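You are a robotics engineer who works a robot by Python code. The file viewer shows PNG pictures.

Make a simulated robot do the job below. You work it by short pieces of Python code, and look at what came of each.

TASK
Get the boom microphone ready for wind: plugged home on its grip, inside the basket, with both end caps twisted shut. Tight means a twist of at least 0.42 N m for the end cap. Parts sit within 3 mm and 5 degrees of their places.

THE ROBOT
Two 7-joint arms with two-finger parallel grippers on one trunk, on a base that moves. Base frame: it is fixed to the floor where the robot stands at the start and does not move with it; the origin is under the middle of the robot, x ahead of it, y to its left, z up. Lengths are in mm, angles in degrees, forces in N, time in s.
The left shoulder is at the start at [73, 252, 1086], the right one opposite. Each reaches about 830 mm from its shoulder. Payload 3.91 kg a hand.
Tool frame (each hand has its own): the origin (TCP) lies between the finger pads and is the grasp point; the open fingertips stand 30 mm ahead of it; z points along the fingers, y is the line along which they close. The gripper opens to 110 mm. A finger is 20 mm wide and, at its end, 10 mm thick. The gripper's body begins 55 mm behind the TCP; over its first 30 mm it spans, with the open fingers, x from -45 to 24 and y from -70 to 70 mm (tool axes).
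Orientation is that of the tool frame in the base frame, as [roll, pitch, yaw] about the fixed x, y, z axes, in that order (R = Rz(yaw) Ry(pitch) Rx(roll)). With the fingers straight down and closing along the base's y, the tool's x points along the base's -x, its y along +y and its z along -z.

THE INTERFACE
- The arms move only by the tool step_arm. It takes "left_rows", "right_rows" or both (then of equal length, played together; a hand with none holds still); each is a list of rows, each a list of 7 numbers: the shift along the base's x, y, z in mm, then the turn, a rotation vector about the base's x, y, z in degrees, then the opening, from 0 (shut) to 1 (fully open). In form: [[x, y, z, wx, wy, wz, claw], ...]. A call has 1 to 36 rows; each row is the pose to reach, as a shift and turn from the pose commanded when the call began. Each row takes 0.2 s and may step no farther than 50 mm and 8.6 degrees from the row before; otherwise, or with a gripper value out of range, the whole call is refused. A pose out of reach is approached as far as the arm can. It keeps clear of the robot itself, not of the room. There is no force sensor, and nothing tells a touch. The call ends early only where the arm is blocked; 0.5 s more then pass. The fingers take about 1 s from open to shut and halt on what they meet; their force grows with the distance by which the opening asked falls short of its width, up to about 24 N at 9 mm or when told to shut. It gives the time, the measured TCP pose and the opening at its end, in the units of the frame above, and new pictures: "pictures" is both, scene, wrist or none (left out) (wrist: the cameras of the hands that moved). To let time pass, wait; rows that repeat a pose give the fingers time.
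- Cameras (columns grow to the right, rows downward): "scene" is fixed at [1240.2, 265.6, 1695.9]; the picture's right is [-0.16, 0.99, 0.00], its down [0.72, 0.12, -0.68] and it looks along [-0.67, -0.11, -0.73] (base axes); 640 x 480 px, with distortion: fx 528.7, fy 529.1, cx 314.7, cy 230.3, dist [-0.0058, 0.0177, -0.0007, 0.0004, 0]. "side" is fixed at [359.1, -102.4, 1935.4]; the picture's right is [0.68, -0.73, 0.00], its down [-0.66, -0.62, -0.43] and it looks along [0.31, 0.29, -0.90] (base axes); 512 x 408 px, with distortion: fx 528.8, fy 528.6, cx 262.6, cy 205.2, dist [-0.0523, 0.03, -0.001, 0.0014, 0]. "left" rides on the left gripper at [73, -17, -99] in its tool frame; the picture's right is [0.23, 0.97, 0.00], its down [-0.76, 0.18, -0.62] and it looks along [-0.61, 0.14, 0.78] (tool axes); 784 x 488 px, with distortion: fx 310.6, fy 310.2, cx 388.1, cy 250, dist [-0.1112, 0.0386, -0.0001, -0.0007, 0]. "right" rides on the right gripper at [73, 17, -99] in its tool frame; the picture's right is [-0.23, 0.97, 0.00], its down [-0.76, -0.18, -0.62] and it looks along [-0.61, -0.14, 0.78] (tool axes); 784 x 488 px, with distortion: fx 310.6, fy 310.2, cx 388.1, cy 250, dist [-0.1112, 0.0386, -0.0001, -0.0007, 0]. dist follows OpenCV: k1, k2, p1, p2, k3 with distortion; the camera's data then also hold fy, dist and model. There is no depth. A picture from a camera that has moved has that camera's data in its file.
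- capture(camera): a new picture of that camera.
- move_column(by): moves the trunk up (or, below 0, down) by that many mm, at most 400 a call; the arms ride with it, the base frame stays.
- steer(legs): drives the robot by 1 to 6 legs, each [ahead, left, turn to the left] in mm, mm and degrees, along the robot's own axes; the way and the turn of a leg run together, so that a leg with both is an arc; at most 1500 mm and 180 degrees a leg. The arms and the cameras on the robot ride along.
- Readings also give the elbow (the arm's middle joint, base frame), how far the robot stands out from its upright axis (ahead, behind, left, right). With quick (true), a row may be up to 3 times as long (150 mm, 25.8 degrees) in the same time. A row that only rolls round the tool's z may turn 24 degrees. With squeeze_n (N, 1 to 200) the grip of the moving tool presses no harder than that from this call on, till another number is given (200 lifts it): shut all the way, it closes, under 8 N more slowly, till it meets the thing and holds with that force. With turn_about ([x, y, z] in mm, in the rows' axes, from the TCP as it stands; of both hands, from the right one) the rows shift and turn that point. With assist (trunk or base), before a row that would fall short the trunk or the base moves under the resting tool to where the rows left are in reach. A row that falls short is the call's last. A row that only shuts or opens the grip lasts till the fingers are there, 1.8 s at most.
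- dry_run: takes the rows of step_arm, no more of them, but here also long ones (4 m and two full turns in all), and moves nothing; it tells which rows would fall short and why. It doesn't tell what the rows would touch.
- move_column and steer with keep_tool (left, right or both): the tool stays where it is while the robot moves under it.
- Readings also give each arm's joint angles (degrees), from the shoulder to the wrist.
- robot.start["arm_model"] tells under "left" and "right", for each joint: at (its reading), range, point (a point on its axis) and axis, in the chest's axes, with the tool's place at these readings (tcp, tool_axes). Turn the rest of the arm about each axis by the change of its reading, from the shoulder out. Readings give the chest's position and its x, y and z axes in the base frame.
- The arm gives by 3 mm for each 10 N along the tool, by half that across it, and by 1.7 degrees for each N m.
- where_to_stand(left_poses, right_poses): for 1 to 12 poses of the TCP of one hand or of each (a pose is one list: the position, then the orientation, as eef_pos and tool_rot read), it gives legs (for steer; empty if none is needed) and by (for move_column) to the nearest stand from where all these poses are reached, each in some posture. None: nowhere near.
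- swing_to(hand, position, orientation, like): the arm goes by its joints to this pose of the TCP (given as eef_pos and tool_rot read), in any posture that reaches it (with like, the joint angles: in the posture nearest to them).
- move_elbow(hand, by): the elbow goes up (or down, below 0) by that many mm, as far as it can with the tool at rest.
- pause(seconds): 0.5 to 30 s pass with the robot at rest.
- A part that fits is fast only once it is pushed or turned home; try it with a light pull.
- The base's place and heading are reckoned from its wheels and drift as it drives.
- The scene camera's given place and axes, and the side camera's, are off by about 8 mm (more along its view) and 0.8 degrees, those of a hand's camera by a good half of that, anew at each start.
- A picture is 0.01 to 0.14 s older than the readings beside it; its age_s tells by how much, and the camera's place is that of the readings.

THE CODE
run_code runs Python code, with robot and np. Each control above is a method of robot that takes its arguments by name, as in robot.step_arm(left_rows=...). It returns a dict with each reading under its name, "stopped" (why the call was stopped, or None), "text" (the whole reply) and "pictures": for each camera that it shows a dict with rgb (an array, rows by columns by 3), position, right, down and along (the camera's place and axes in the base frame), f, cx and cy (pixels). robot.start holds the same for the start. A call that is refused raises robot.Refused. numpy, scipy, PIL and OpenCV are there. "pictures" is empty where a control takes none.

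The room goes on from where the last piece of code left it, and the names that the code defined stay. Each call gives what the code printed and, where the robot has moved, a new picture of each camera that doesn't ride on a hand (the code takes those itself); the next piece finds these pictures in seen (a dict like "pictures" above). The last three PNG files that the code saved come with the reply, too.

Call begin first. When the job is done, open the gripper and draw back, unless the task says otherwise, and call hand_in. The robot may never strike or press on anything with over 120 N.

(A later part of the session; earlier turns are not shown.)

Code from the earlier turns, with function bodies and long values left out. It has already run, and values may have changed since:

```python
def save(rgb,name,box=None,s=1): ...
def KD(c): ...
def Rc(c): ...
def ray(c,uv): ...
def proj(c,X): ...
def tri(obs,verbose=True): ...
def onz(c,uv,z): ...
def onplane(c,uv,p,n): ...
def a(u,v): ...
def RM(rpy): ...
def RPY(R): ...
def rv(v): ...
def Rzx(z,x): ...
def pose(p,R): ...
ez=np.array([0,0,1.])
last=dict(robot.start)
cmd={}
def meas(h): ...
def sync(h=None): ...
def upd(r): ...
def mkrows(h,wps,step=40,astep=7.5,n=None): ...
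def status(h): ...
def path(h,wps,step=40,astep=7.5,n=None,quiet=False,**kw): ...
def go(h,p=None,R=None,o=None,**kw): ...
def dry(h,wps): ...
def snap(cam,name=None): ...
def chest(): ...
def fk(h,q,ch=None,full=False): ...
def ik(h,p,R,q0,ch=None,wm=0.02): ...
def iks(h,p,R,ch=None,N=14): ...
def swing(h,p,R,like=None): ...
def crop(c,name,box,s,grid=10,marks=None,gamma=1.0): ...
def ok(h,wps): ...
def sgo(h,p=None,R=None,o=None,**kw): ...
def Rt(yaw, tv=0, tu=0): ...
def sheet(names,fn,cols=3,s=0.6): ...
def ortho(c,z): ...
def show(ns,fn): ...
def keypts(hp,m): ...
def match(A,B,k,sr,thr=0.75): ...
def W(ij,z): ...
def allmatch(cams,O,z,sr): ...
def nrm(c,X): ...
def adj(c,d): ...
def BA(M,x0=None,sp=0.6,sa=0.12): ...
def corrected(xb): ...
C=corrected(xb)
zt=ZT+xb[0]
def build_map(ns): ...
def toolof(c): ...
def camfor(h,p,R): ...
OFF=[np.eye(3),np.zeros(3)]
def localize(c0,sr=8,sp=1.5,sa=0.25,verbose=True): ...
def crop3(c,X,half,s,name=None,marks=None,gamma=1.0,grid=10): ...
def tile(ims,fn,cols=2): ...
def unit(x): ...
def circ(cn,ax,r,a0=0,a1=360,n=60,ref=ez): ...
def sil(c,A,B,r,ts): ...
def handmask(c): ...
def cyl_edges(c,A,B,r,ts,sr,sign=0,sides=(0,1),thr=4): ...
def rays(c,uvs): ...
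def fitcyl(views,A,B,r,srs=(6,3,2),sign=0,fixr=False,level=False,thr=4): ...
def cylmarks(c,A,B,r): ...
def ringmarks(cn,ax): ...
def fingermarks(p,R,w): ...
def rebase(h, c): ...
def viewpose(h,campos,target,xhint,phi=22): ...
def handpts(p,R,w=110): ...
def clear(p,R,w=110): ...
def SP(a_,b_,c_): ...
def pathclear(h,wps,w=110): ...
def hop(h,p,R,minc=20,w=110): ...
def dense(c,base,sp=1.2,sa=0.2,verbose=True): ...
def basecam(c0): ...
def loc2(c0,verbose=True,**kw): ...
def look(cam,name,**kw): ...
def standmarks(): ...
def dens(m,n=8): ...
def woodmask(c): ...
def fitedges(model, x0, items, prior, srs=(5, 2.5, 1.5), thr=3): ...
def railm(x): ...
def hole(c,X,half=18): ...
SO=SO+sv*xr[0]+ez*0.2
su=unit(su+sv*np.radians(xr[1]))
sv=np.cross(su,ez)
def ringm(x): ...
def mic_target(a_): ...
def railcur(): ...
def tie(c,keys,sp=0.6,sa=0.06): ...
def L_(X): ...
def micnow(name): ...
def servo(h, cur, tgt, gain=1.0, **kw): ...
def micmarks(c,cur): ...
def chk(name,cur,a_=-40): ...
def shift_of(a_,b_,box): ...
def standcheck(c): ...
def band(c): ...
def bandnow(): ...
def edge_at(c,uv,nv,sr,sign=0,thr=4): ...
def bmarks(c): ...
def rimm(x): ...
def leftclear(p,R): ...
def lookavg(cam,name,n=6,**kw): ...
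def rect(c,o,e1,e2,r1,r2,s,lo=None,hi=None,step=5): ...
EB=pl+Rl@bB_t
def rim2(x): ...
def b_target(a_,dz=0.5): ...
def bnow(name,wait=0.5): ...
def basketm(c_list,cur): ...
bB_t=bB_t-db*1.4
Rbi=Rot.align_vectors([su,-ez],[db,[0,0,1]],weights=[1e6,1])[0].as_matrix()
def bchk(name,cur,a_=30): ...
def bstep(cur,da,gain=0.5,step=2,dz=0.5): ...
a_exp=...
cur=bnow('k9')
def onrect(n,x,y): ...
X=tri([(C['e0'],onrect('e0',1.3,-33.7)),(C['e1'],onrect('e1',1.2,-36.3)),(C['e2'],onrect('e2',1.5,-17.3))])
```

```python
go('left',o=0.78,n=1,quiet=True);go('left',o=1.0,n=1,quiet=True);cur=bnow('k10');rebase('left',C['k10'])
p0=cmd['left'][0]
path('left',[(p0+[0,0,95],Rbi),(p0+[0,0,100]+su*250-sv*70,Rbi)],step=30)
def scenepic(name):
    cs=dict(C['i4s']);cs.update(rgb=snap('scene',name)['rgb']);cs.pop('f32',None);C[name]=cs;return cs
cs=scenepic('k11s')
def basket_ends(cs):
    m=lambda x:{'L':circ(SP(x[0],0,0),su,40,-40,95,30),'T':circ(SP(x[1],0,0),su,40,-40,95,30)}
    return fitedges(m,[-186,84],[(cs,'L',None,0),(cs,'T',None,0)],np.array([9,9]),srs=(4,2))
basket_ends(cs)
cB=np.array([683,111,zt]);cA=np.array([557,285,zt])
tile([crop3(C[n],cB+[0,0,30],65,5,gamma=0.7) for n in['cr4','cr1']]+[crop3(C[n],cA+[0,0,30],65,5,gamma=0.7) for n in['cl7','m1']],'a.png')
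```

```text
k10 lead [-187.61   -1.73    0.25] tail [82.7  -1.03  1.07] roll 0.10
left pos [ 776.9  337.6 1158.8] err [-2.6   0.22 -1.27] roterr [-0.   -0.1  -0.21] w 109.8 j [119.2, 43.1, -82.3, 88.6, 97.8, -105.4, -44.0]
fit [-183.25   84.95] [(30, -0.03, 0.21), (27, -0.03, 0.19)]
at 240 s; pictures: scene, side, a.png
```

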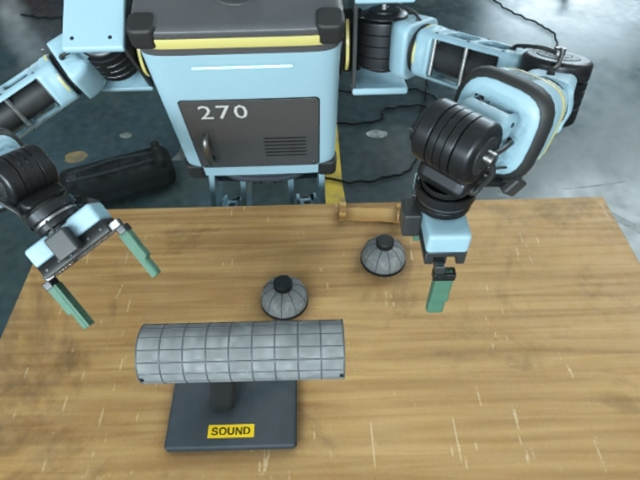

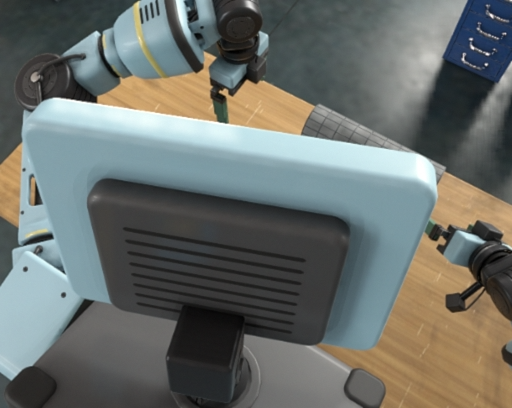

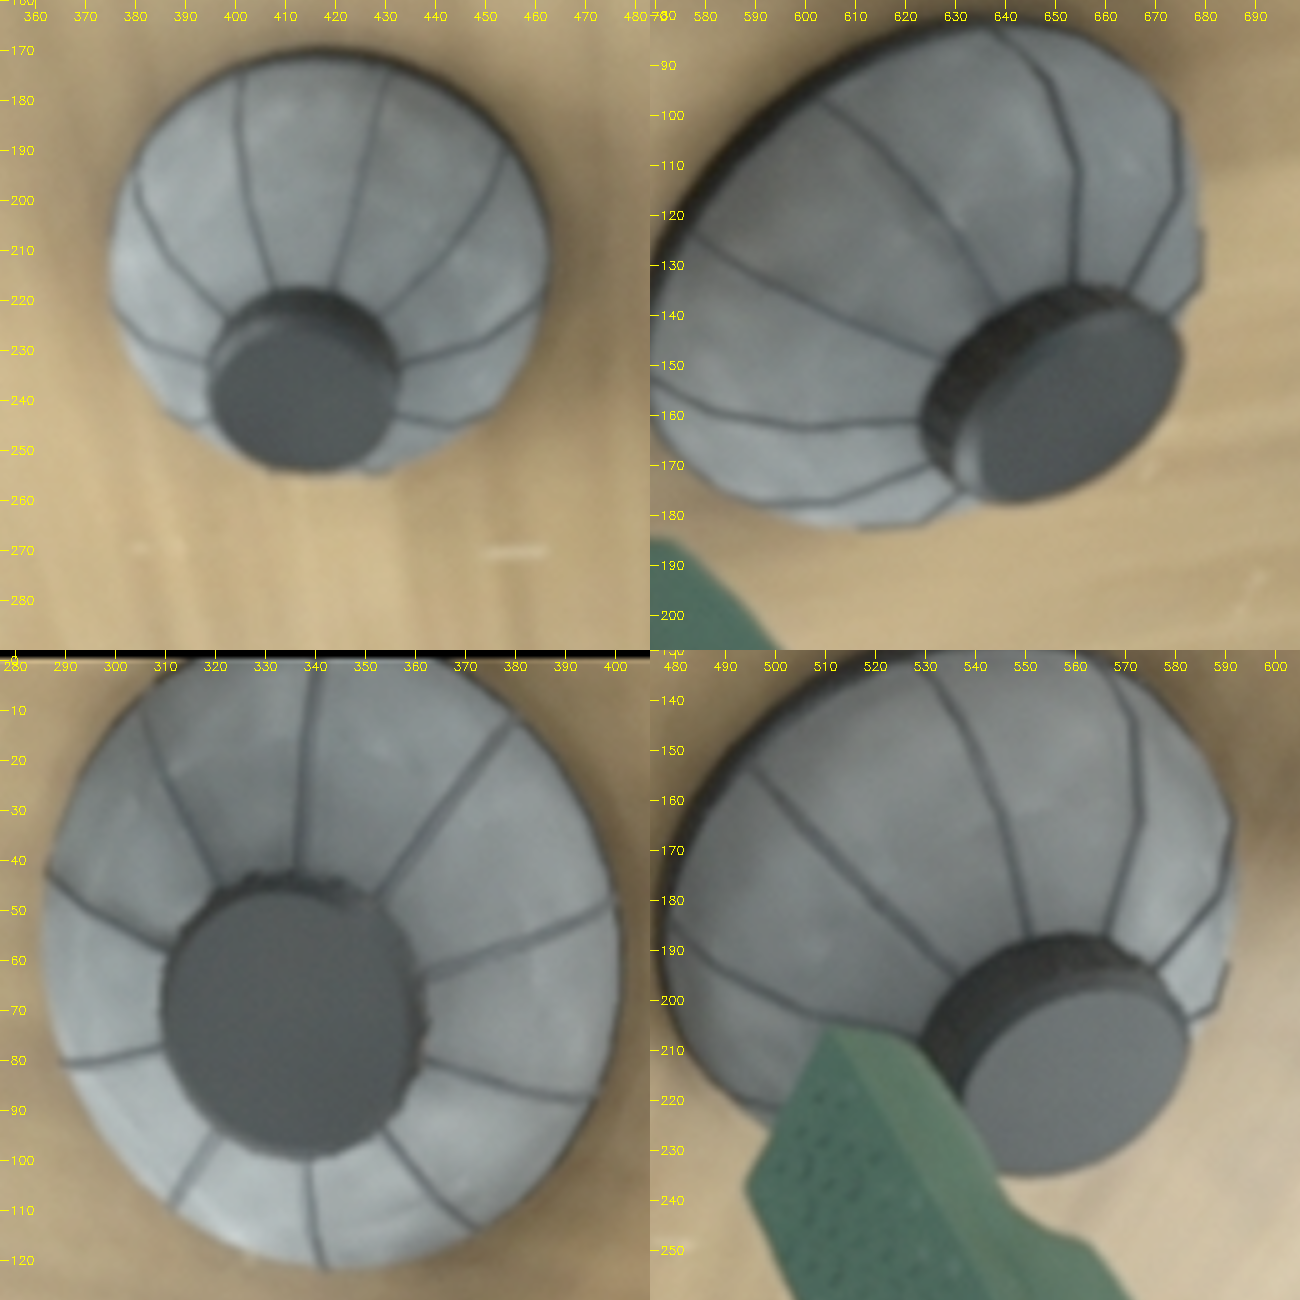

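```python
print(basket_ends(C['k5s']),shift_of(C['k5s'],C['k11s'],(128,318,160,388)))
def arc_toward(c,cn,r,half,away=False,n=24):
    w=c['position']-cn;a0=np.arctan2(w[1],w[0])+(np.pi if away else 0);t=a0+np.radians(np.linspace(-half,half,n))
    return cn+r*np.c_[np.cos(t),np.sin(t),np.zeros(n)]
def capfit(c0,ns):
    def m(x):
        cn=c0+[x[0],x[1],0];out={}
        for n in ns:
            out[n+'b']=arc_toward(C[n],cn+[0,0,0.5],x[2],60);out[n+'t']=arc_toward(C[n],cn+[0,0,x[3]],x[4],75,True);out[n+'k']=arc_toward(C[n],cn+[0,0,x[5]],x[6],60)
        return out
    x=fitedges(m,[0,0,42,56,15.5,42,16],[(C[n],n+k,None,0) for n in ns for k in'btk'],np.array([5,5,5,5,3,5,3]),srs=(5,3,2,1.5))
    return c0+[x[0],x[1],0],x,m(x)
cB,xB,mB_=capfit(cB,['cr4','cr1','cr0','cr5','cr6','cr7','cr8','st0','st1'])
cA,xA,mA_=capfit(cA,['cl4','cl5','cl6','m2','m4','cl8'])
print(cB,cA)
tile([crop3(C[n],cB+[0,0,30],65,5,gamma=0.7,marks=[mB_[n+k] for k in'btk']) for n in['cr4','cr1']]+[crop3(C[n],cA+[0,0,30],80,65*5/80,gamma=0.7,marks=[mA_[n+k] for k in'btk']) for n in['cl6','m2']],'a.png')
```

```text
fit [-183.51   84.78] [(29, -0.06, 0.26), (28, -0.01, 0.14)]
[-183.51   84.78] ([0.18000000715255737, -0.3700000047683716], 0.932)
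fit [ 2.68 -0.4  41.26 55.76 16.9  45.51 16.89] [(24, -0.01, 0.26), (24, 0.16, 0.18), (24, -0.02, 0.05), (8, 0.69, 0.87), (24, -0.13, 0.14), (24, 0.03, 0.09), (24, 0.57, 0.67), (24, 0.05, 0.13), (24, 0.07, 0.07), (24, -0.06, 0.2), (24, 0.1, 0.12), (24, -0.04, 0.05), (24, -0.19, 0.36), (24, 0.03, 0.06), (24, -0.05, 0.06), (24, -0.3, 0.3), (24, -0.11, 0.11), (24, 0.02, 0.04), (17, -1.13, 1.13), (24, -0.15, 0.15), (24, 0.0, 0.05), (24, 0.77, 0.77), (24, 0.17, 0.2), (24, -0.03, 0.06), (24, 0.5, 0.51), (24, 0.17, 0.17), (24, -0.05, 0.06)]
fit [ 2.72 -0.57 44.44 56.57 16.71 45.42 17.  ] [(17, -0.05, 0.11), (24, 0.0, 0.05), (24, 0.08, 0.09), (24, 0.09, 0.09), (21, 0.32, 0.32), (24, 0.16, 0.16), (18, -0.02, 0.16), (24, 0.05, 0.13), (24, 0.03, 0.09), (23, -0.05, 0.11), (24, 0.13, 0.2), (24, -0.24, 0.24), (24, 0.01, 0.11), (24, -0.34, 0.34), (24, 0.01, 0.07), (4, 0.96, 0.96), (24, -0.07, 0.07), (24, -0.14, 0.16)]
[685.68 110.6  878.75] [559.72 284.43 878.75]
at 240 s; pictures: a.png
```

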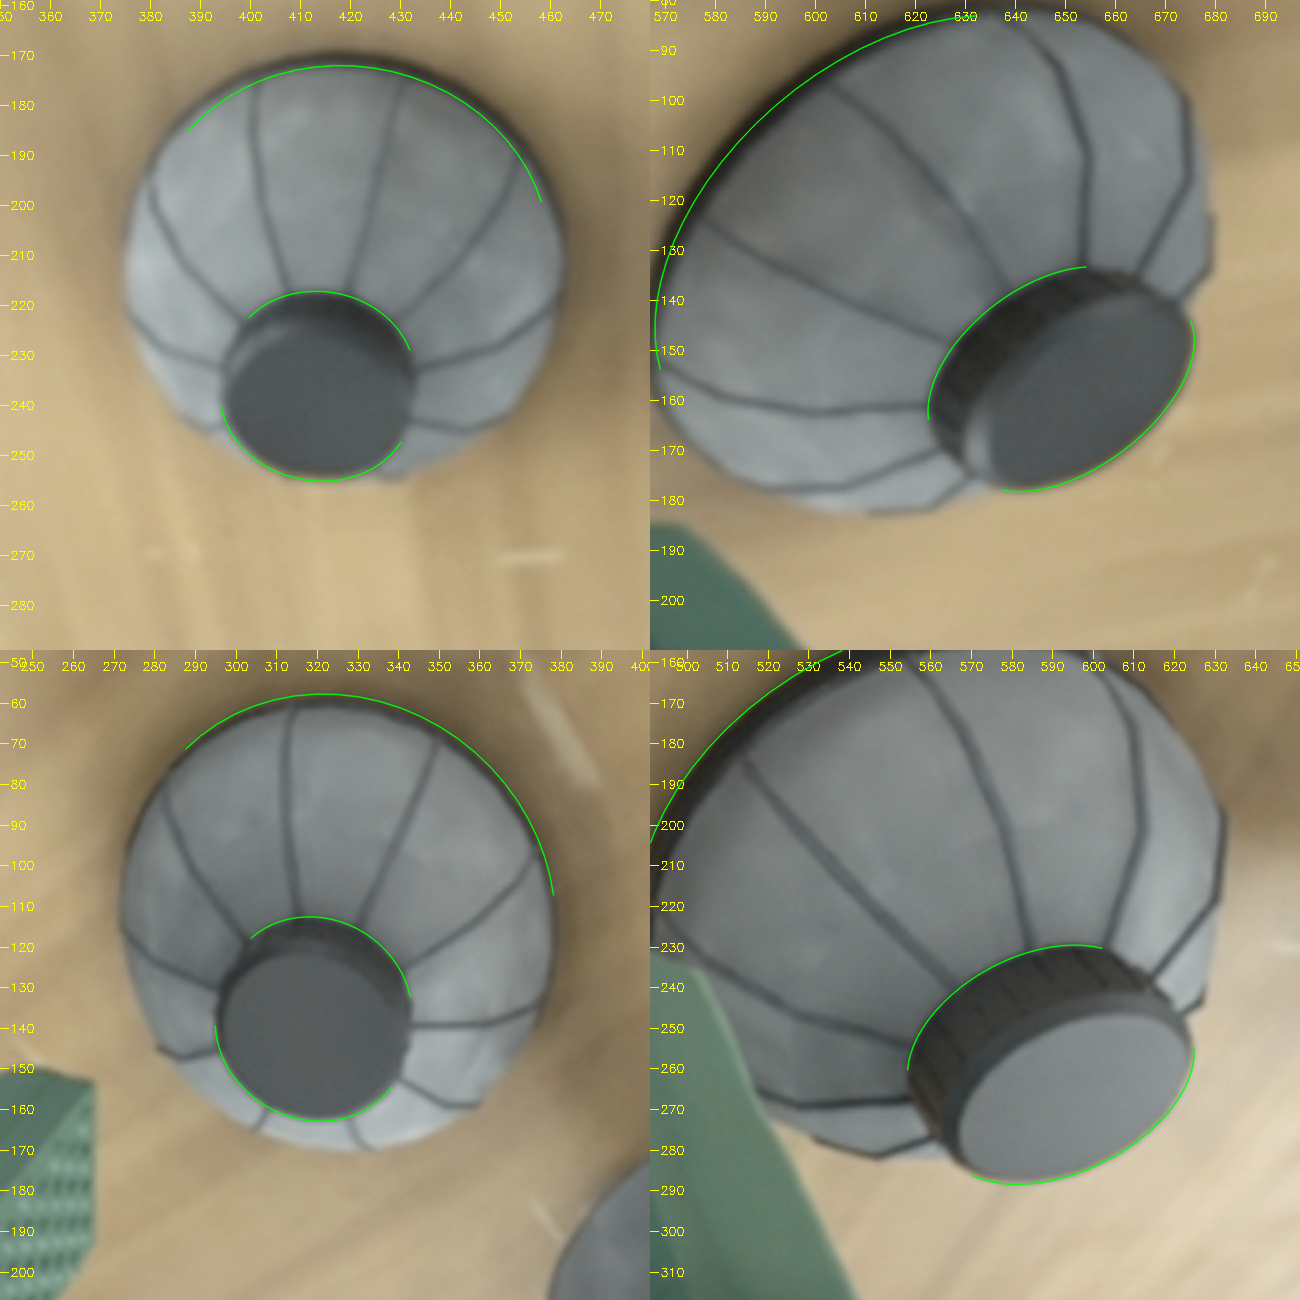

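```python
def clear(p,R,w=110):
    Q=handpts(p,R,w)-SO;Q=np.c_[Q@su,Q@sv,Q[:,2]]
    d0=np.hypot(np.maximum(0,np.hypot(Q[:,1],Q[:,2])-44),np.maximum(0,np.maximum(BEXT[0]-Q[:,0],Q[:,0]-BEXT[1]))).min()
    boxes=[((-110,-18,-180),(-60,18,-30)),((-1000,-1000,-300),(1000,1000,-160))]
    return [round(float(d0))]+[round(float(np.linalg.norm(np.maximum(0,np.maximum(np.array(lo)-Q,Q-np.array(hi))),axis=1).min())) for lo,hi in boxes]
BEXT=[-186,86]
Rcb=Rt(60)
gB=cB+[0,0,76]
wps=[(SP(-200,-200,40),Rt(45,10)),(gB+[0,0,70],Rcb)]
print(pathclear('right',wps))
if ok('right',wps): path('right',wps,step=30)
robot.pause(seconds=0.5);c=look('right','p0');rebase('right',c)
go('right',gB+[0,0,25],Rcb,0.5,step=15,quiet=True);robot.pause(seconds=0.5);c=look('right','p1')
p,R=toolof(c)
def capmarks(cn,ax): return [circ(cn,ax,44.5),circ(cn+ax*45.5,ax,17),circ(cn+ax*56,ax,17)]
crop(c,'l.png',(220,40,600,340),3,20,marks=fingermarks(p,R,last['right_gripper_width'])+capmarks(cB,ez));
```

```text
[ 62 121 100]
right pos [ 683.   110.6 1024. ] err [-2.68 -0.   -0.75] roterr [-0.03 -0.09  0.13] w 109.9 j [102.8, 4.7, -83.5, 98.5, 85.3, -96.9, 32.7]
  dense n 21121 ncc 0.77 shift [ 0.52  0.87 -0.68] [0.02 0.04 0.07] sd [0.11 0.16 0.07 0.03 0.02 0.01]
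   tool [ 685.86  111.85 1024.41] -cmd [ 0.18  1.25 -0.34] [-0.04 -0.07 -0.04]
  dense n 13257 ncc 0.84 shift [-0.2   0.01  0.4 ] [ 0.06  0.04 -0.  ] sd [0.14 0.2  0.09 0.05 0.02 0.02]
   tool [684.85 110.68 978.2 ] -cmd [-0.83  0.08 -1.55] [-0.05 -0.08 -0.04]
at 245 s; pictures: scene, side, l.png
```

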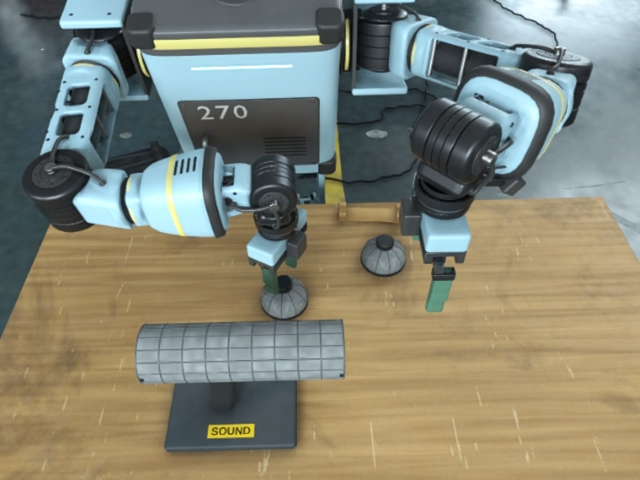

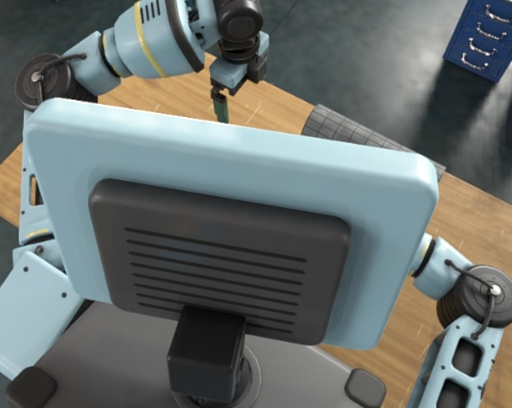

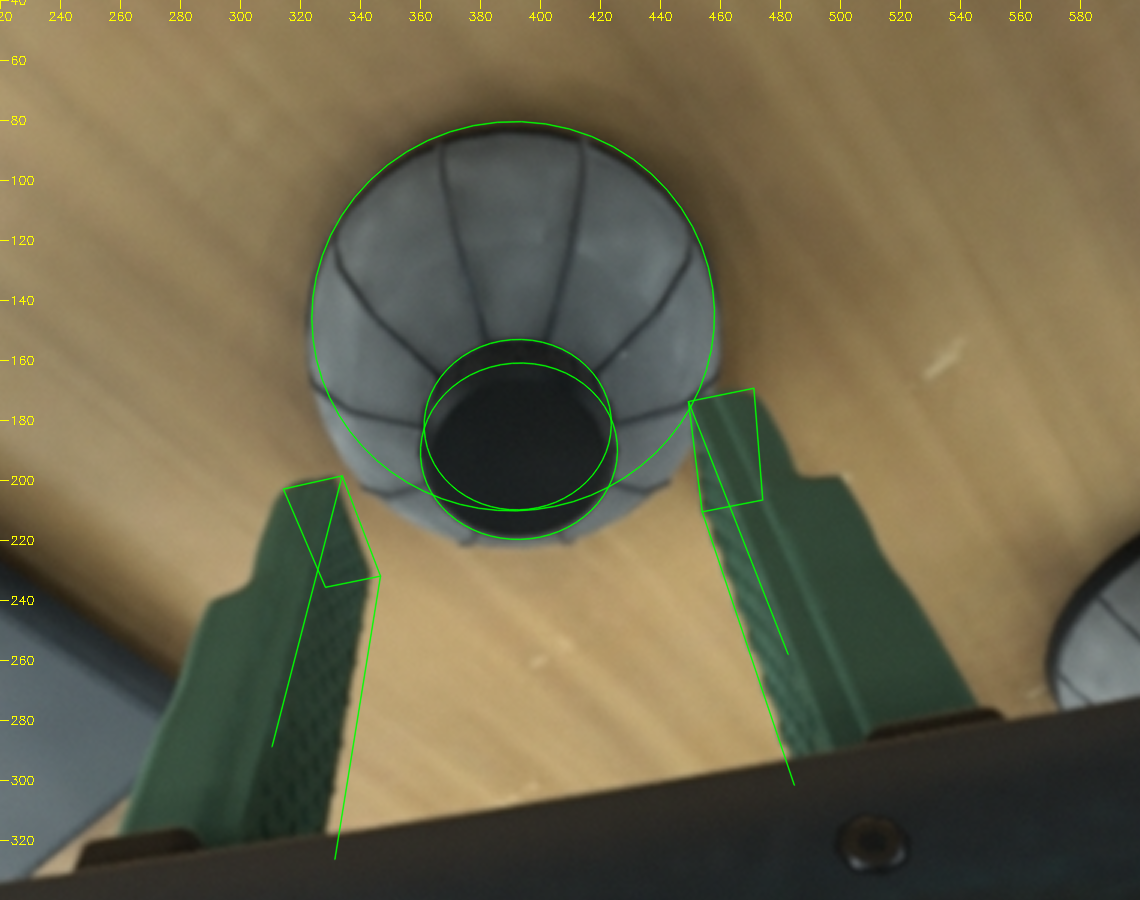

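```python
servo('right',toolof(c),(gB,Rcb),1.0,step=8,quiet=True);robot.pause(seconds=0.5);c=look('right','p2')
e=toolof(c)[0]-gB;print('err',e)
for k in range(3):
    if np.abs(e).max()<0.7: break
    servo('right',toolof(c),(gB,Rcb),0.7,quiet=True);robot.pause(seconds=0.5);c=look('right','p2');e=toolof(c)[0]-gB;print('err',e)
go('right',o=0.34,n=1,quiet=True);go('right',o=0.0,n=1);robot.pause(seconds=0.5);c=look('right','p3')
p,R=toolof(c);capB_t=R.T@(cB-p);capB_ax=R.T@ez;print(capB_t,capB_ax)
go('right',cmd['right'][0]+[0,0,40],step=12);robot.pause(seconds=0.5);c4=look('right','p4');p4,R4=toolof(c4)
tile([crop(c,None,(240,20,560,320),2,20,marks=capmarks(cB,ez)),crop(c4,None,(240,20,560,320),2,20,marks=capmarks(p4+R4@capB_t,R4@capB_ax))],'l.png')
```

```text
dense n 11315 ncc 0.87 shift [-0.18  1.82 -1.71] [ 0.14 -0.01 -0.02] sd [0.17 0.23 0.1  0.07 0.03 0.02]
   tool [685.93 110.51 955.68] -cmd [-0.58 -0.01 -0.63] [-0.09 -0.14 -0.06]
err [ 0.25 -0.09  0.93]
  dense n 11297 ncc 0.87 shift [-0.38  1.85 -1.7 ] [ 0.15 -0.06 -0.01] sd [0.17 0.23 0.11 0.07 0.03 0.03]
   tool [685.93 110.46 955.84] -cmd [-0.41 -0.13  0.18] [-0.1  -0.23 -0.09]
err [ 0.25 -0.14  1.08]
  dense n 11193 ncc 0.88 shift [-0.78  0.68 -0.97] [0.03 0.05 0.07] sd [0.17 0.23 0.1  0.07 0.03 0.02]
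   tool [684.97 110.86 954.34] -cmd [-1.19  0.17 -0.56] [-0.14 -0.28 -0.11]
err [-0.7   0.26 -0.41]
  dense n 11211 ncc 0.87 shift [ 0.3   0.94 -0.38] [ 0.04 -0.02  0.03] sd [0.17 0.23 0.1  0.07 0.03 0.02]
   tool [685.8  110.88 954.5 ] -cmd [-0.86  0.37 -0.68] [ 0.09 -0.03 -0.12]
err [ 0.12  0.27 -0.25]
right pos [684.2 109.4 955. ] err [-2.45 -1.11 -0.18] roterr [ 0.16 -0.04 -0.07] w 32.3 j [96.9, 5.4, -89.1, 97.5, 79.0, -91.1, 31.6]
  dense n 11313 ncc 0.87 shift [ 0.26  0.85 -0.44] [ 0.05 -0.03  0.03] sd [0.16 0.24 0.11 0.07 0.03 0.02]
   tool [685.69 110.88 954.68] -cmd [-0.96  0.38 -0.5 ] [ 0.08 -0.11 -0.11]
[ 0.47 -0.35 75.93] [-0.  0. -1.]
right pos [684.4 110.8 994.7] err [-2.25  0.29 -0.48] roterr [ 0.07 -0.01  0.03] w 32.3 j [100.0, 5.1, -85.6, 98.4, 82.6, -94.6, 32.2]
  dense n 14032 ncc 0.84 shift [0.55 0.14 1.1 ] [ 0.06 -0.    0.03] sd [0.13 0.18 0.08 0.04 0.02 0.01]
   tool [685.84 111.73 994.6 ] -cmd [-0.82  1.23 -0.58] [ 0.06  0.03 -0.1 ]
at 253 s; pictures: scene, side, l.png
```

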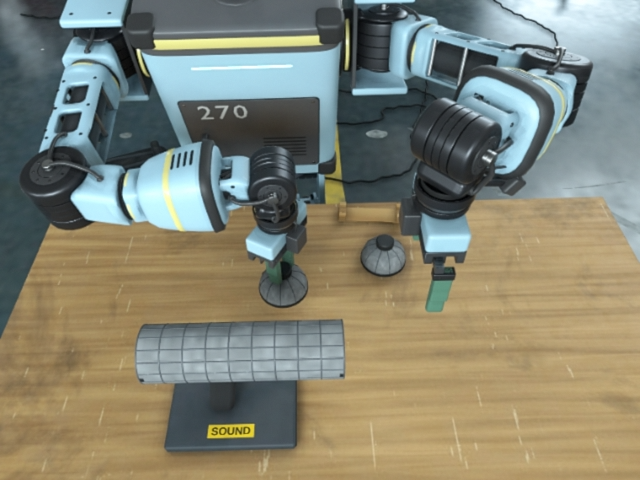

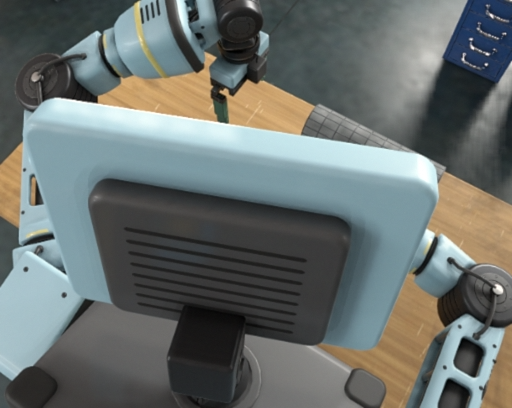

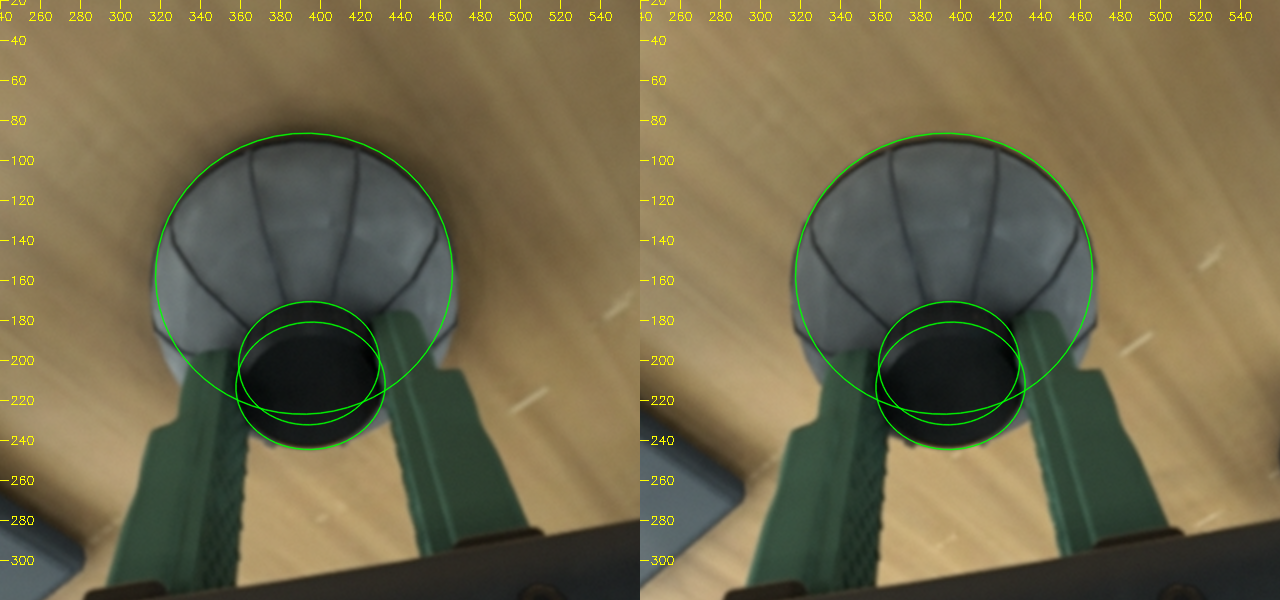

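```python
def Rr(th): return Rzx(su,ez)@rv([0,0,th])    # right hand, rolled clockwise by th from camera-on-top
def Rl_(th): return Rzx(-su,ez)@rv([0,0,th])
ch=chest();ch=(ch[0]+OFF[1],ch[1])
q=np.array(last['right_joint angles'])
for th in(180,135,90,45,0,-45,-90):
    q,e,m=ik('right',SP(-250,0,0),Rr(th),q,ch,wm=0.002);print('R',th,q.round(),round(e,1))
q=np.array(last['left_joint angles'])
for th in(180,135,90,45,0,-45,-90):
    q,e,m=ik('left',SP(151,0,0),Rl_(th),q,ch,wm=0.002);print('L',th,q.round(),round(e,1))
```

```text
R 180 [ 67.  31. -33.  61. 133. -80. -82.] 0.0
R 135 [  63.   22.  -14.   62.  116.  -88. -121.] 0.0
R 90 [  63.    9.    9.   61.   94. -101. -163.] 0.0
R 45 [  55.   10.    8.   88.   90.  -94. -172.] 101.4
R 0 [ 107.   39. -120.   61.   24.   73. -119.] 0.0
R -45 [  80.   40.  -65.   61.  -20.   72. -140.] 0.0
R -90 [  63.   21.  -13.   61.  -65.   89. -166.] 0.0
L 180 [ 71.  32. -36.  55. 136. -85. -85.] 0.0
L 135 [ 72.  33. -39.  55. 139. -84. -41.] 0.0
L 90 [ 72.  34. -41.  55. 140. -83.   3.] 0.0
L 45 [ 73.  34. -43.  55. 142. -83.  47.] 0.0
L 0 [ 75.  36. -48.  55. 147. -81.  90.] 0.0
L -45 [ 77.  37. -54.  55. 152. -80. 133.] 0.0
L -90 [ 84.  40. -70.  55. 164. -78. 172.] 1.2
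at 253 s; pictures: none, as the robot has not moved
```

```python
rebase('right',c4)
pS=SP(-230,-190,10)
wps=[(cmd['right'][0]+[0,0,70]-su*60,cmd['right'][1]),(pS,Rr(180))]
if ok('right',wps): path('right',wps,step=30,astep=6)
capc=pS+Rr(180)@capB_t
for xh in(ez,ez+sv,-ez+sv):
    p,R=viewpose('left',capc+su*185+[0,0,20],capc,xh,26);print(L_(p),R[:,2],clear(p,R),pathclear('left',[(p,R)]),ok('left',[(p,R)]))
```

```text
right pos [ 739.7 -107.3 1066.6] err [ 0.09 -2.86  1.4 ] roterr [-0.03 -0.2   0.12] w 32.3 j [42.0, 58.4, -33.4, 114.2, 146.2, -51.6, -82.0]
[ -80.93 -205.84   -2.09] [ 0.17 -0.93  0.34] [92, 119, 75] [55 99 72] True
[ -82.78 -214.83   15.02] [ 0.47 -0.86  0.21] [108, 133, 70] [ 53 123  70] True
[ -85.72 -192.     42.24] [ 0.46 -0.79 -0.4 ] [95, 150, 136] [ 36 126 136] True
at 258 s; pictures: scene, side
```

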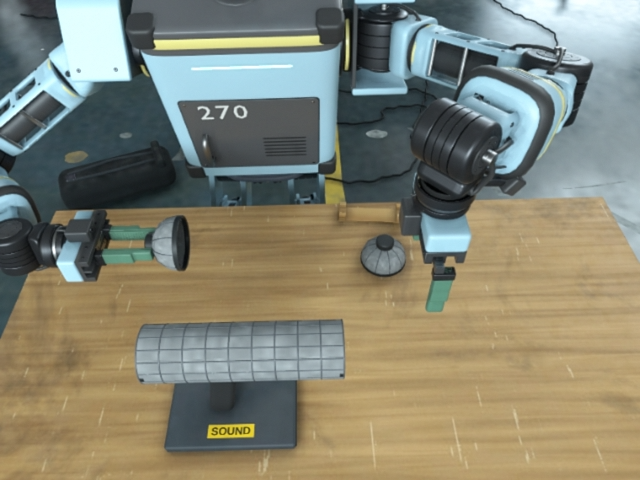

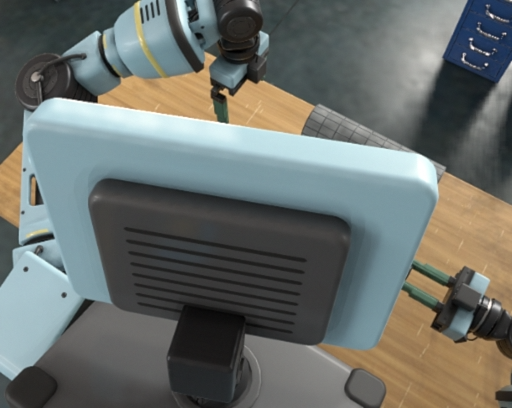

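```python
p,R=viewpose('left',capc+su*190+[0,0,15],capc,-ez,24)
wps=[(p+su*150+[0,0,20],R),(p,R)];print(L_(p),pathclear('left',wps))
if pathclear('left',wps).min()>30 and ok('left',wps): path('left',wps,step=30)
robot.pause(seconds=0.5);c=lookavg('left','q0');look('right','q0r')
save(c['rgb'],'l.png');crop3(c,capc,95,6,'a.png',gamma=0.55);
```

```text
[ -79.42 -173.45   38.9 ] [ 42  98 156]
left pos [ 728.4   46.  1092.9] err [-0.61 -0.68 -1.2 ] roterr [ 0.05  0.2  -0.23] w 109.8 j [94.3, 39.0, -78.1, 115.4, 104.5, -39.2, -25.9]
  dense n 5728 ncc 0.95 shift [-1.63 -1.15 -0.76] [-0.05  0.   -0.09] sd [0.55 0.4  0.38 0.07 0.07 0.05]
   tool [ 728.05   47.4  1092.15] -cmd [-0.96  0.73 -1.95] [-0.01  0.25 -0.38]
   tool [ 740.74 -107.59 1067.63] -cmd [ 1.14 -3.15  2.43] [-0.14 -0.19  0.07]
at 262 s; pictures: scene, side, l.png, a.png
```

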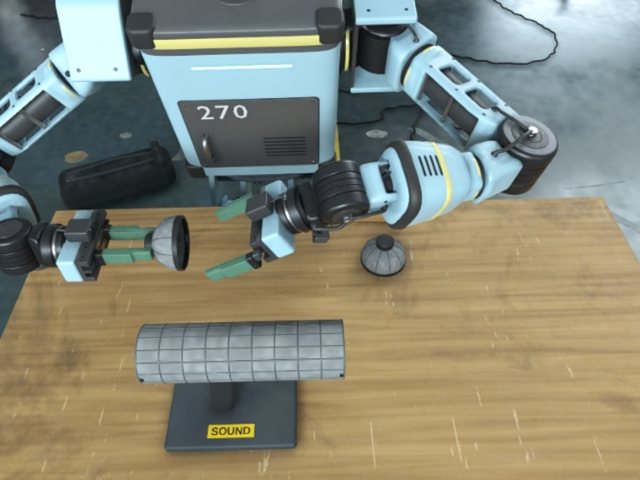

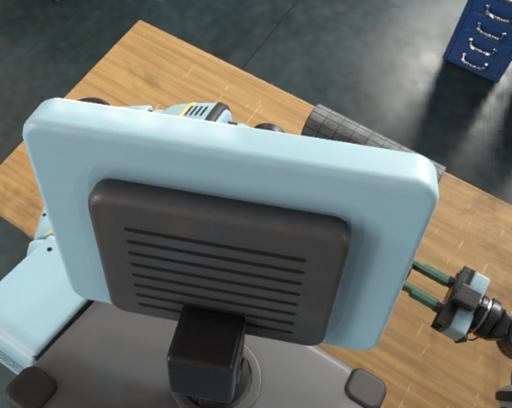

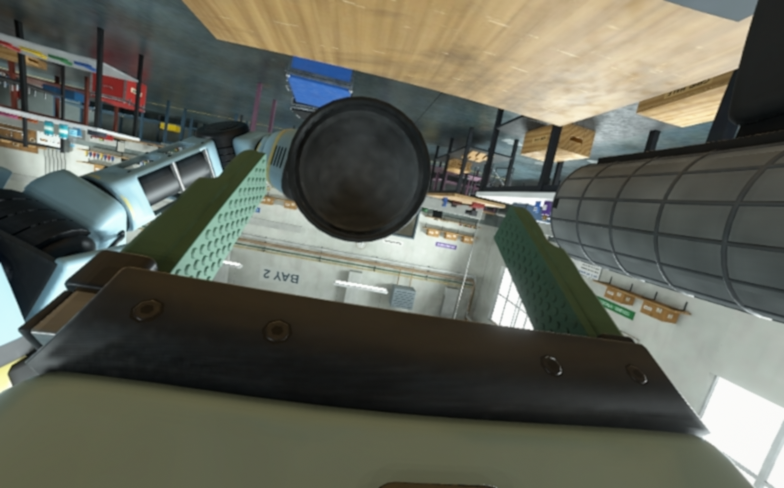

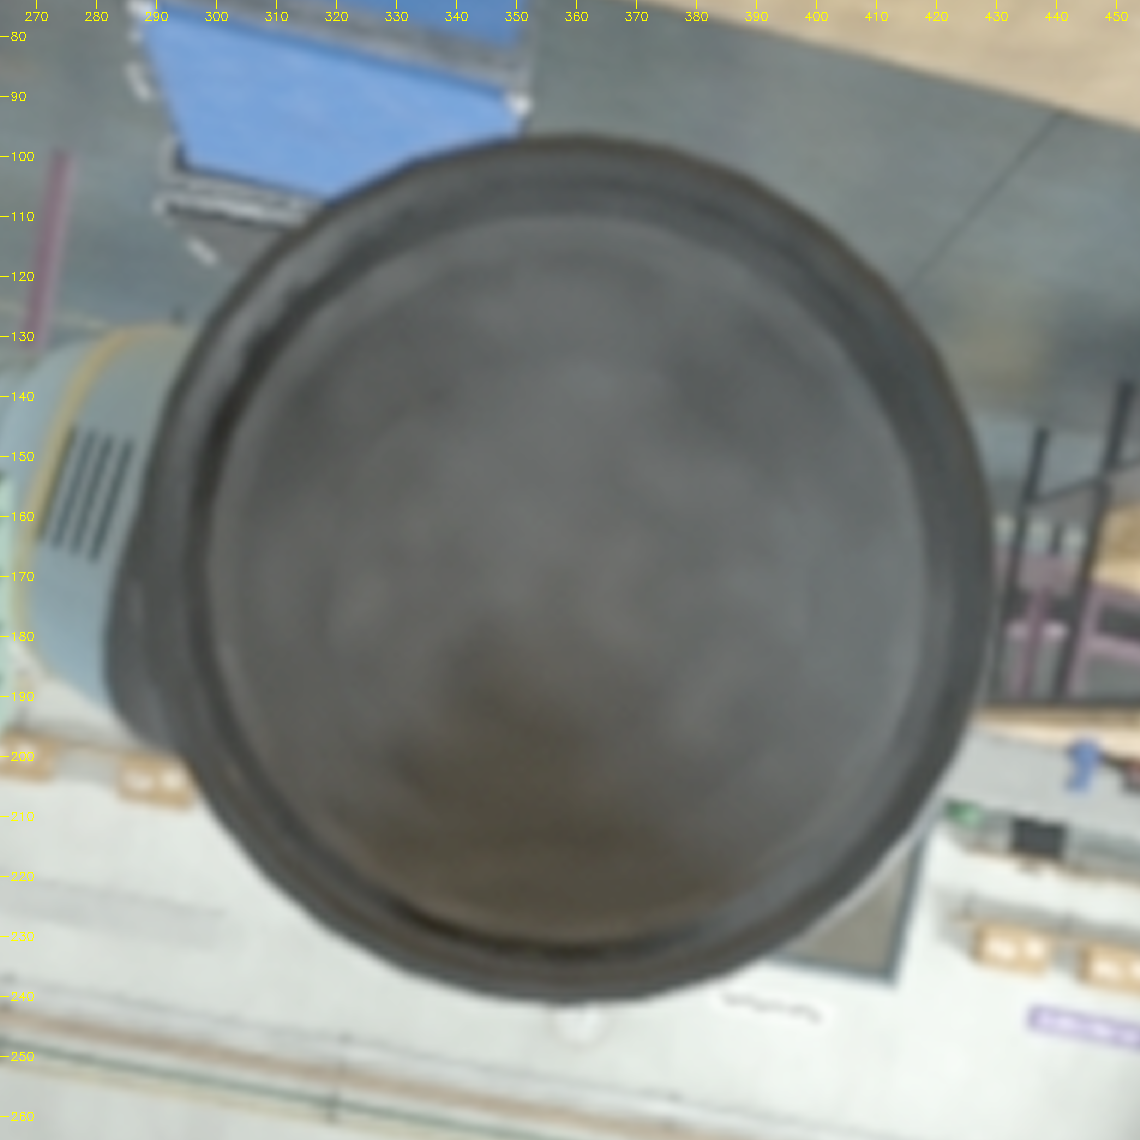

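```python
rebase('left',C['q0'])
pv,Rv=viewpose('left',SP(-150,-215,70),SP(-190,0,0),-sv-ez,24);print(L_(pv),clear(pv,Rv))
go('left',cmd['left'][0]+su*150+[0,0,30],quiet=True)
rebase('right',C['q0r'])
TH=110
def cap_target(a_,th): return SP(a_,0,-0.4)-Rr(th)@capB_t
wps=[(cap_target(-235,TH)-sv*90,Rr(TH)),(cap_target(-235,TH),Rr(TH)),(cap_target(-200,TH),Rr(TH))]
print(pathclear('right',wps,33))
if ok('right',wps): path('right',wps,step=25,astep=6)
print(pathclear('left',[(pv,Rv)]))
if pathclear('left',[(pv,Rv)]).min()>20: sgo('left',pv,Rv,step=30)
robot.pause(seconds=0.5);c=look('left','q1');cr=look('right','q1r');cs=scenepic('q1s')
tile([c['rgb'],cr['rgb']],'l.png',1)
```

```text
[-151.92  -98.6    55.11] [25, 74, 178]
[ 60 136  65]
right pos [ 930.2 -117.4 1051.7] err [-4.   -1.58 -2.93] roterr [0.13 0.33 0.15] w 32.3 j [65.3, 29.8, -25.4, 59.8, 128.2, -85.4, -151.0]
[ 25  74 178]
left pos [ 814.4  -13.5 1111.1] err [-1.2  -2.2   0.79] roterr [ 0.31 -0.38  0.45] w 109.8 j [104.5, 5.2, -82.0, 105.1, 39.9, -91.5, 90.3]
  dense n 4236 ncc 0.92 shift [-0.26 -1.86  0.48] [-0.02 -0.01 -0.08] sd [0.58 0.47 0.38 0.08 0.07 0.04]
   tool [ 815.91  -12.35 1110.79] -cmd [ 0.31 -1.05  0.47] [ 0.21 -0.18  0.11]
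  dense n 4620 ncc 0.91 shift [-0.24 -0.87 -0.26] [-0.07 -0.15 -0.15] sd [0.5  0.44 0.25 0.06 0.07 0.06]
   tool [ 931.29 -117.12 1051.01] -cmd [-2.91 -1.3  -3.61] [0.08 0.17 0.04]
at 270 s; pictures: scene, side, l.png
```

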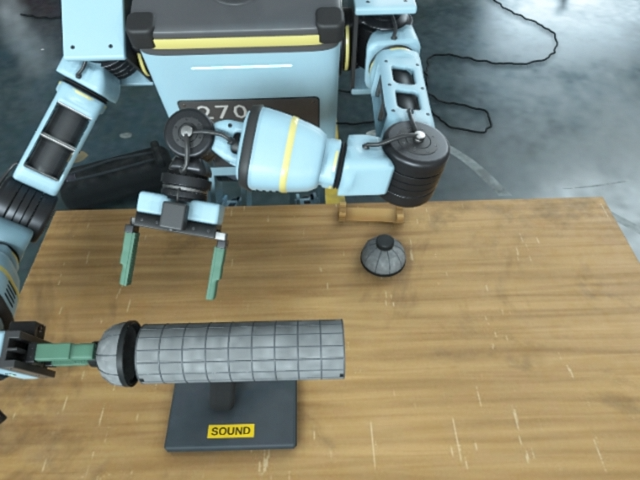

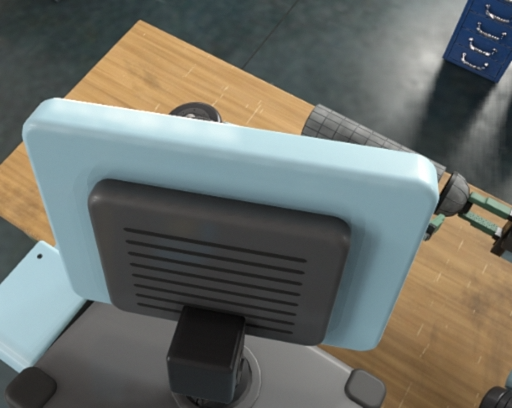

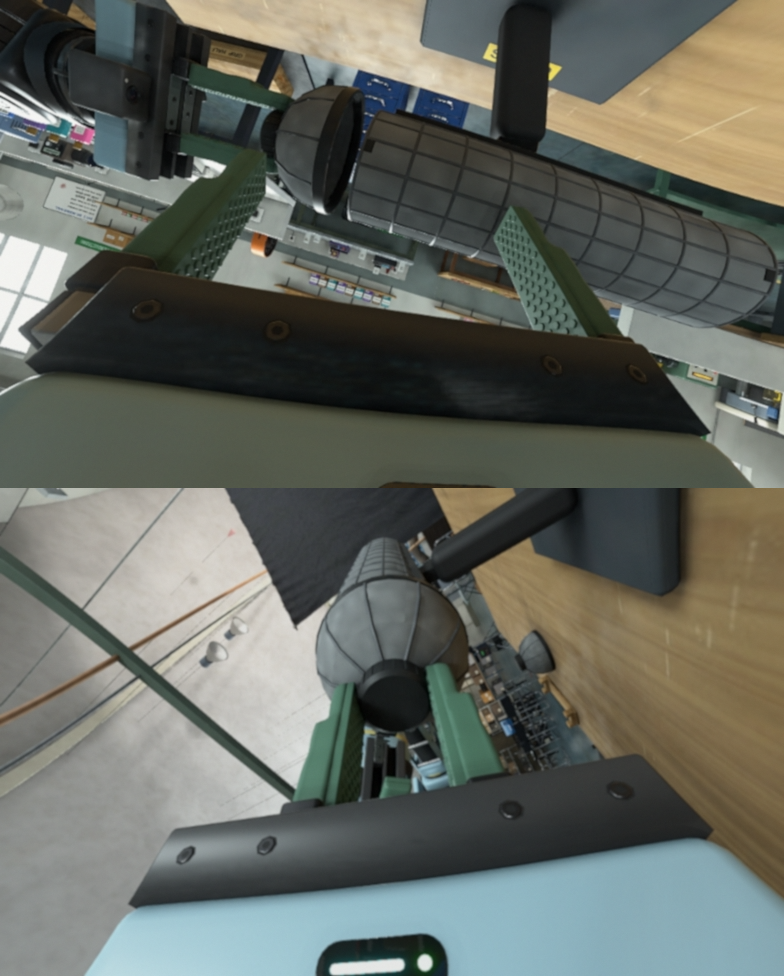

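```python
pr,Rr_=toolof(cr);cc=pr+Rr_@capB_t;cax=-(Rr_@capB_ax);print('cap by right cam',L_(cc),cax@sv,cax[2])
def facing(c,cn,ax,r,a0,a1,n=30):
    w=c['position']-cn;w=unit(w-ax*(w@ax));n_=np.cross(ax,w);t=np.radians(np.linspace(a0,a1,n))
    return cn+r*(np.outer(np.cos(t),w)+np.outer(np.sin(t),n_))
mk=[circ(cc,cax,44.5),circ(cc-cax*8,cax,44.5),circ(SP(-184.5,0,-.4),su,40)]
tile([crop3(c,SP(-195,0,0),(70,80),6,gamma=0.6,marks=mk),crop3(cs,SP(-195,0,0),(42,48),10,gamma=0.6,marks=mk)],'a.png')
```

```text
cap by right cam [-200.76   -3.15   -3.87] 0.002973780700319085 0.004401829367887122
at 270 s; pictures: a.png
```

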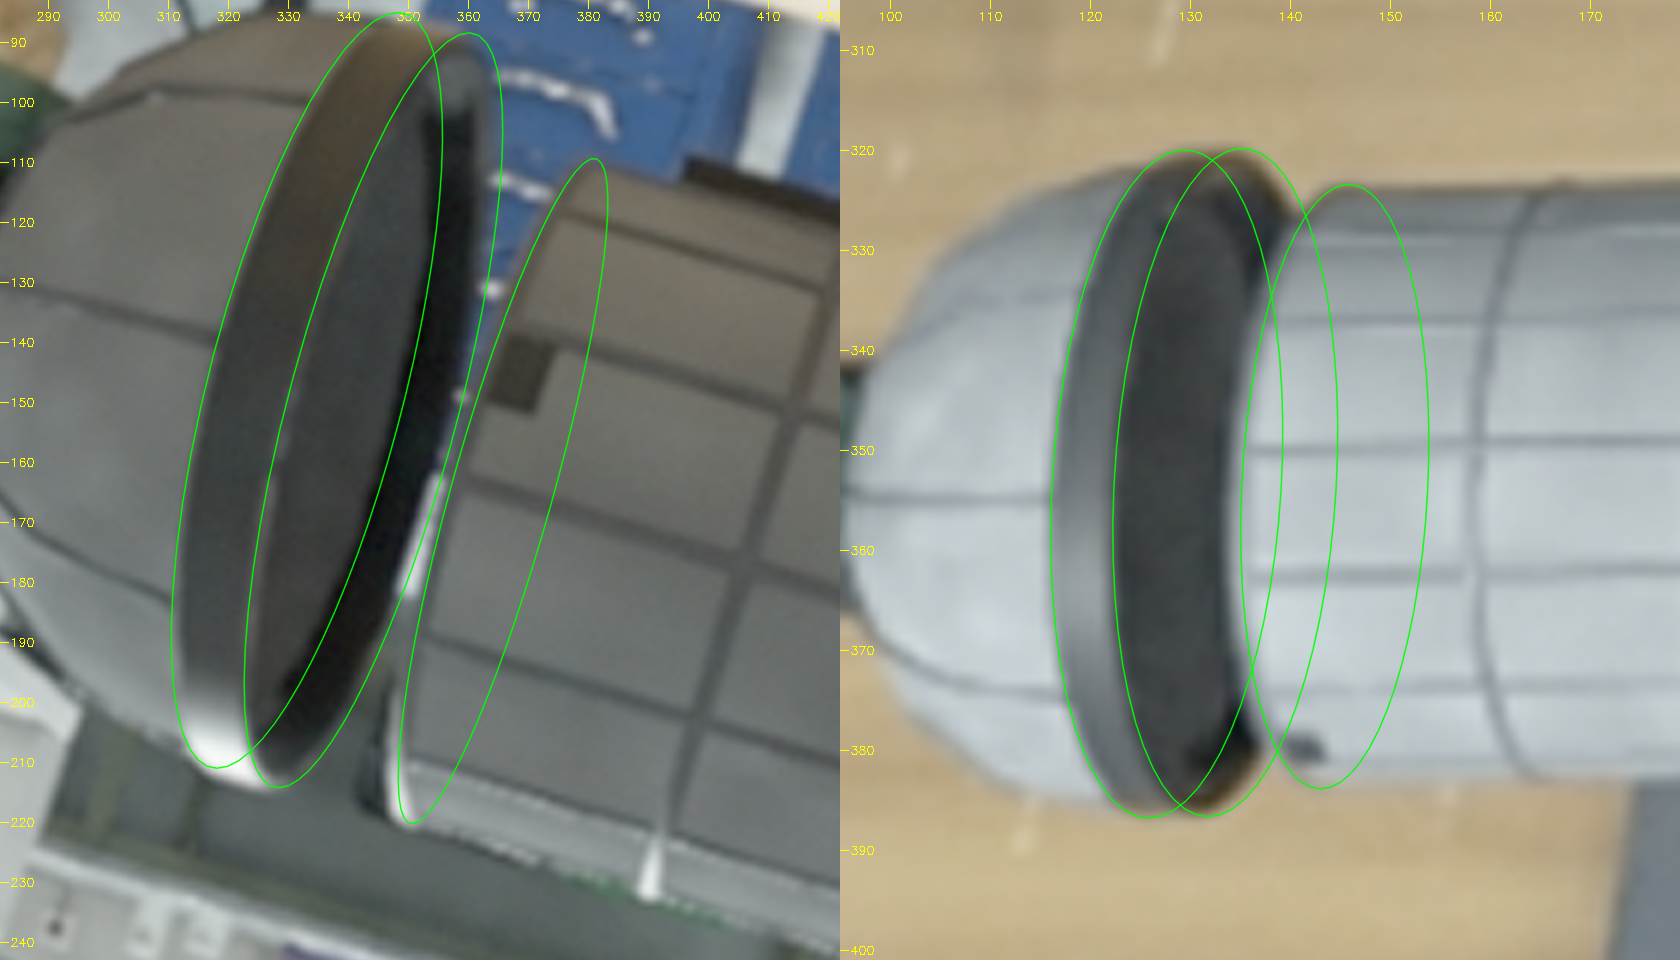

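```python
def capnow(h,name,ct,wait=0.5):
    if wait: robot.pause(seconds=wait)
    c=loc2(snap(h,name),verbose=False);C[name]=c;p,R=toolof(c);ax=R[:,2]
    print(name,'cap',L_(p+R@ct),'tilt %.2f %.2f'%(np.degrees(ax@sv),np.degrees(ax[2])),'q7',last[h+'_joint angles'][6],'w',last[h+'_gripper_width']);return p,R
servo('right',(pr,Rr_),(cap_target(-192,TH),Rr(TH)),step=4,quiet=True);curR=capnow('right','q2r',capB_t)
def capfit2(c,cs,cc,sgn=1):
    def m(x):
        cn=cc+su*x[0]+sv*x[1]+ez*x[2];out={}
        for k,cam in(('l',c),('s',cs)):
            out[k+'b']=facing(cam,cn-sgn*su*8,su,44.2,-65,65)
            s=sil(cam,cn-sgn*su*6.5,cn-sgn*su*1.5,44.2,np.linspace(0,1,8));out[k+'0'],out[k+'1']=s
            s=sil(cam,SP(-50-sgn*130,x[3],x[4]),SP(-50-sgn*20,x[3],x[4]),40.0,np.linspace(0,1,20));out[k+'2'],out[k+'3']=s
        return out
    it=[(cam,k+j,None,0) for k,cam in(('l',c),('s',cs)) for j in'b0123']
    x=fitedges(m,[0,0,0,0,-.4],it,np.array([2,2,2,1,1]),srs=(2.5,1.5));print('cap',L_(cc)+x[:3],'basket',x[3:])
    mm=m(x)
    tile([crop3(c,cc,(70,80),6,gamma=0.6,marks=[mm['l'+j] for j in'b0123']),crop3(cs,cc,(42,48),10,gamma=0.6,marks=[mm['s'+j] for j in'b0123'])],'a.png')
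    return x
c=look('left','q2');cs=scenepic('q2s');capfit2(c,cs,curR[0]+curR[1]@capB_t);
```

```text
q2r cap [-191.      0.89    0.74] tilt -0.02 0.03 q7 -150.9 w 32.3
  dense n 4228 ncc 0.92 shift [-0.39 -1.83  0.41] [-0.02 -0.03 -0.09] sd [0.55 0.46 0.37 0.08 0.06 0.04]
   tool [ 815.89  -12.37 1110.74] -cmd [ 0.29 -1.07  0.42] [ 0.21 -0.19  0.08]
fit [-0.16  0.76  0.98 -0.06 -0.32] [(29, 0.1, 0.15), (8, -0.03, 0.05), (8, 0.01, 0.06), (17, 0.08, 0.27), (19, -0.04, 0.36), (30, -0.13, 0.17), (8, 0.24, 0.24), (8, -0.05, 0.05), (19, 0.28, 0.28), (20, -0.25, 0.25)]
cap [-191.16    1.65    1.72] basket [-0.06 -0.32]
at 272 s; pictures: scene, side, a.png
```

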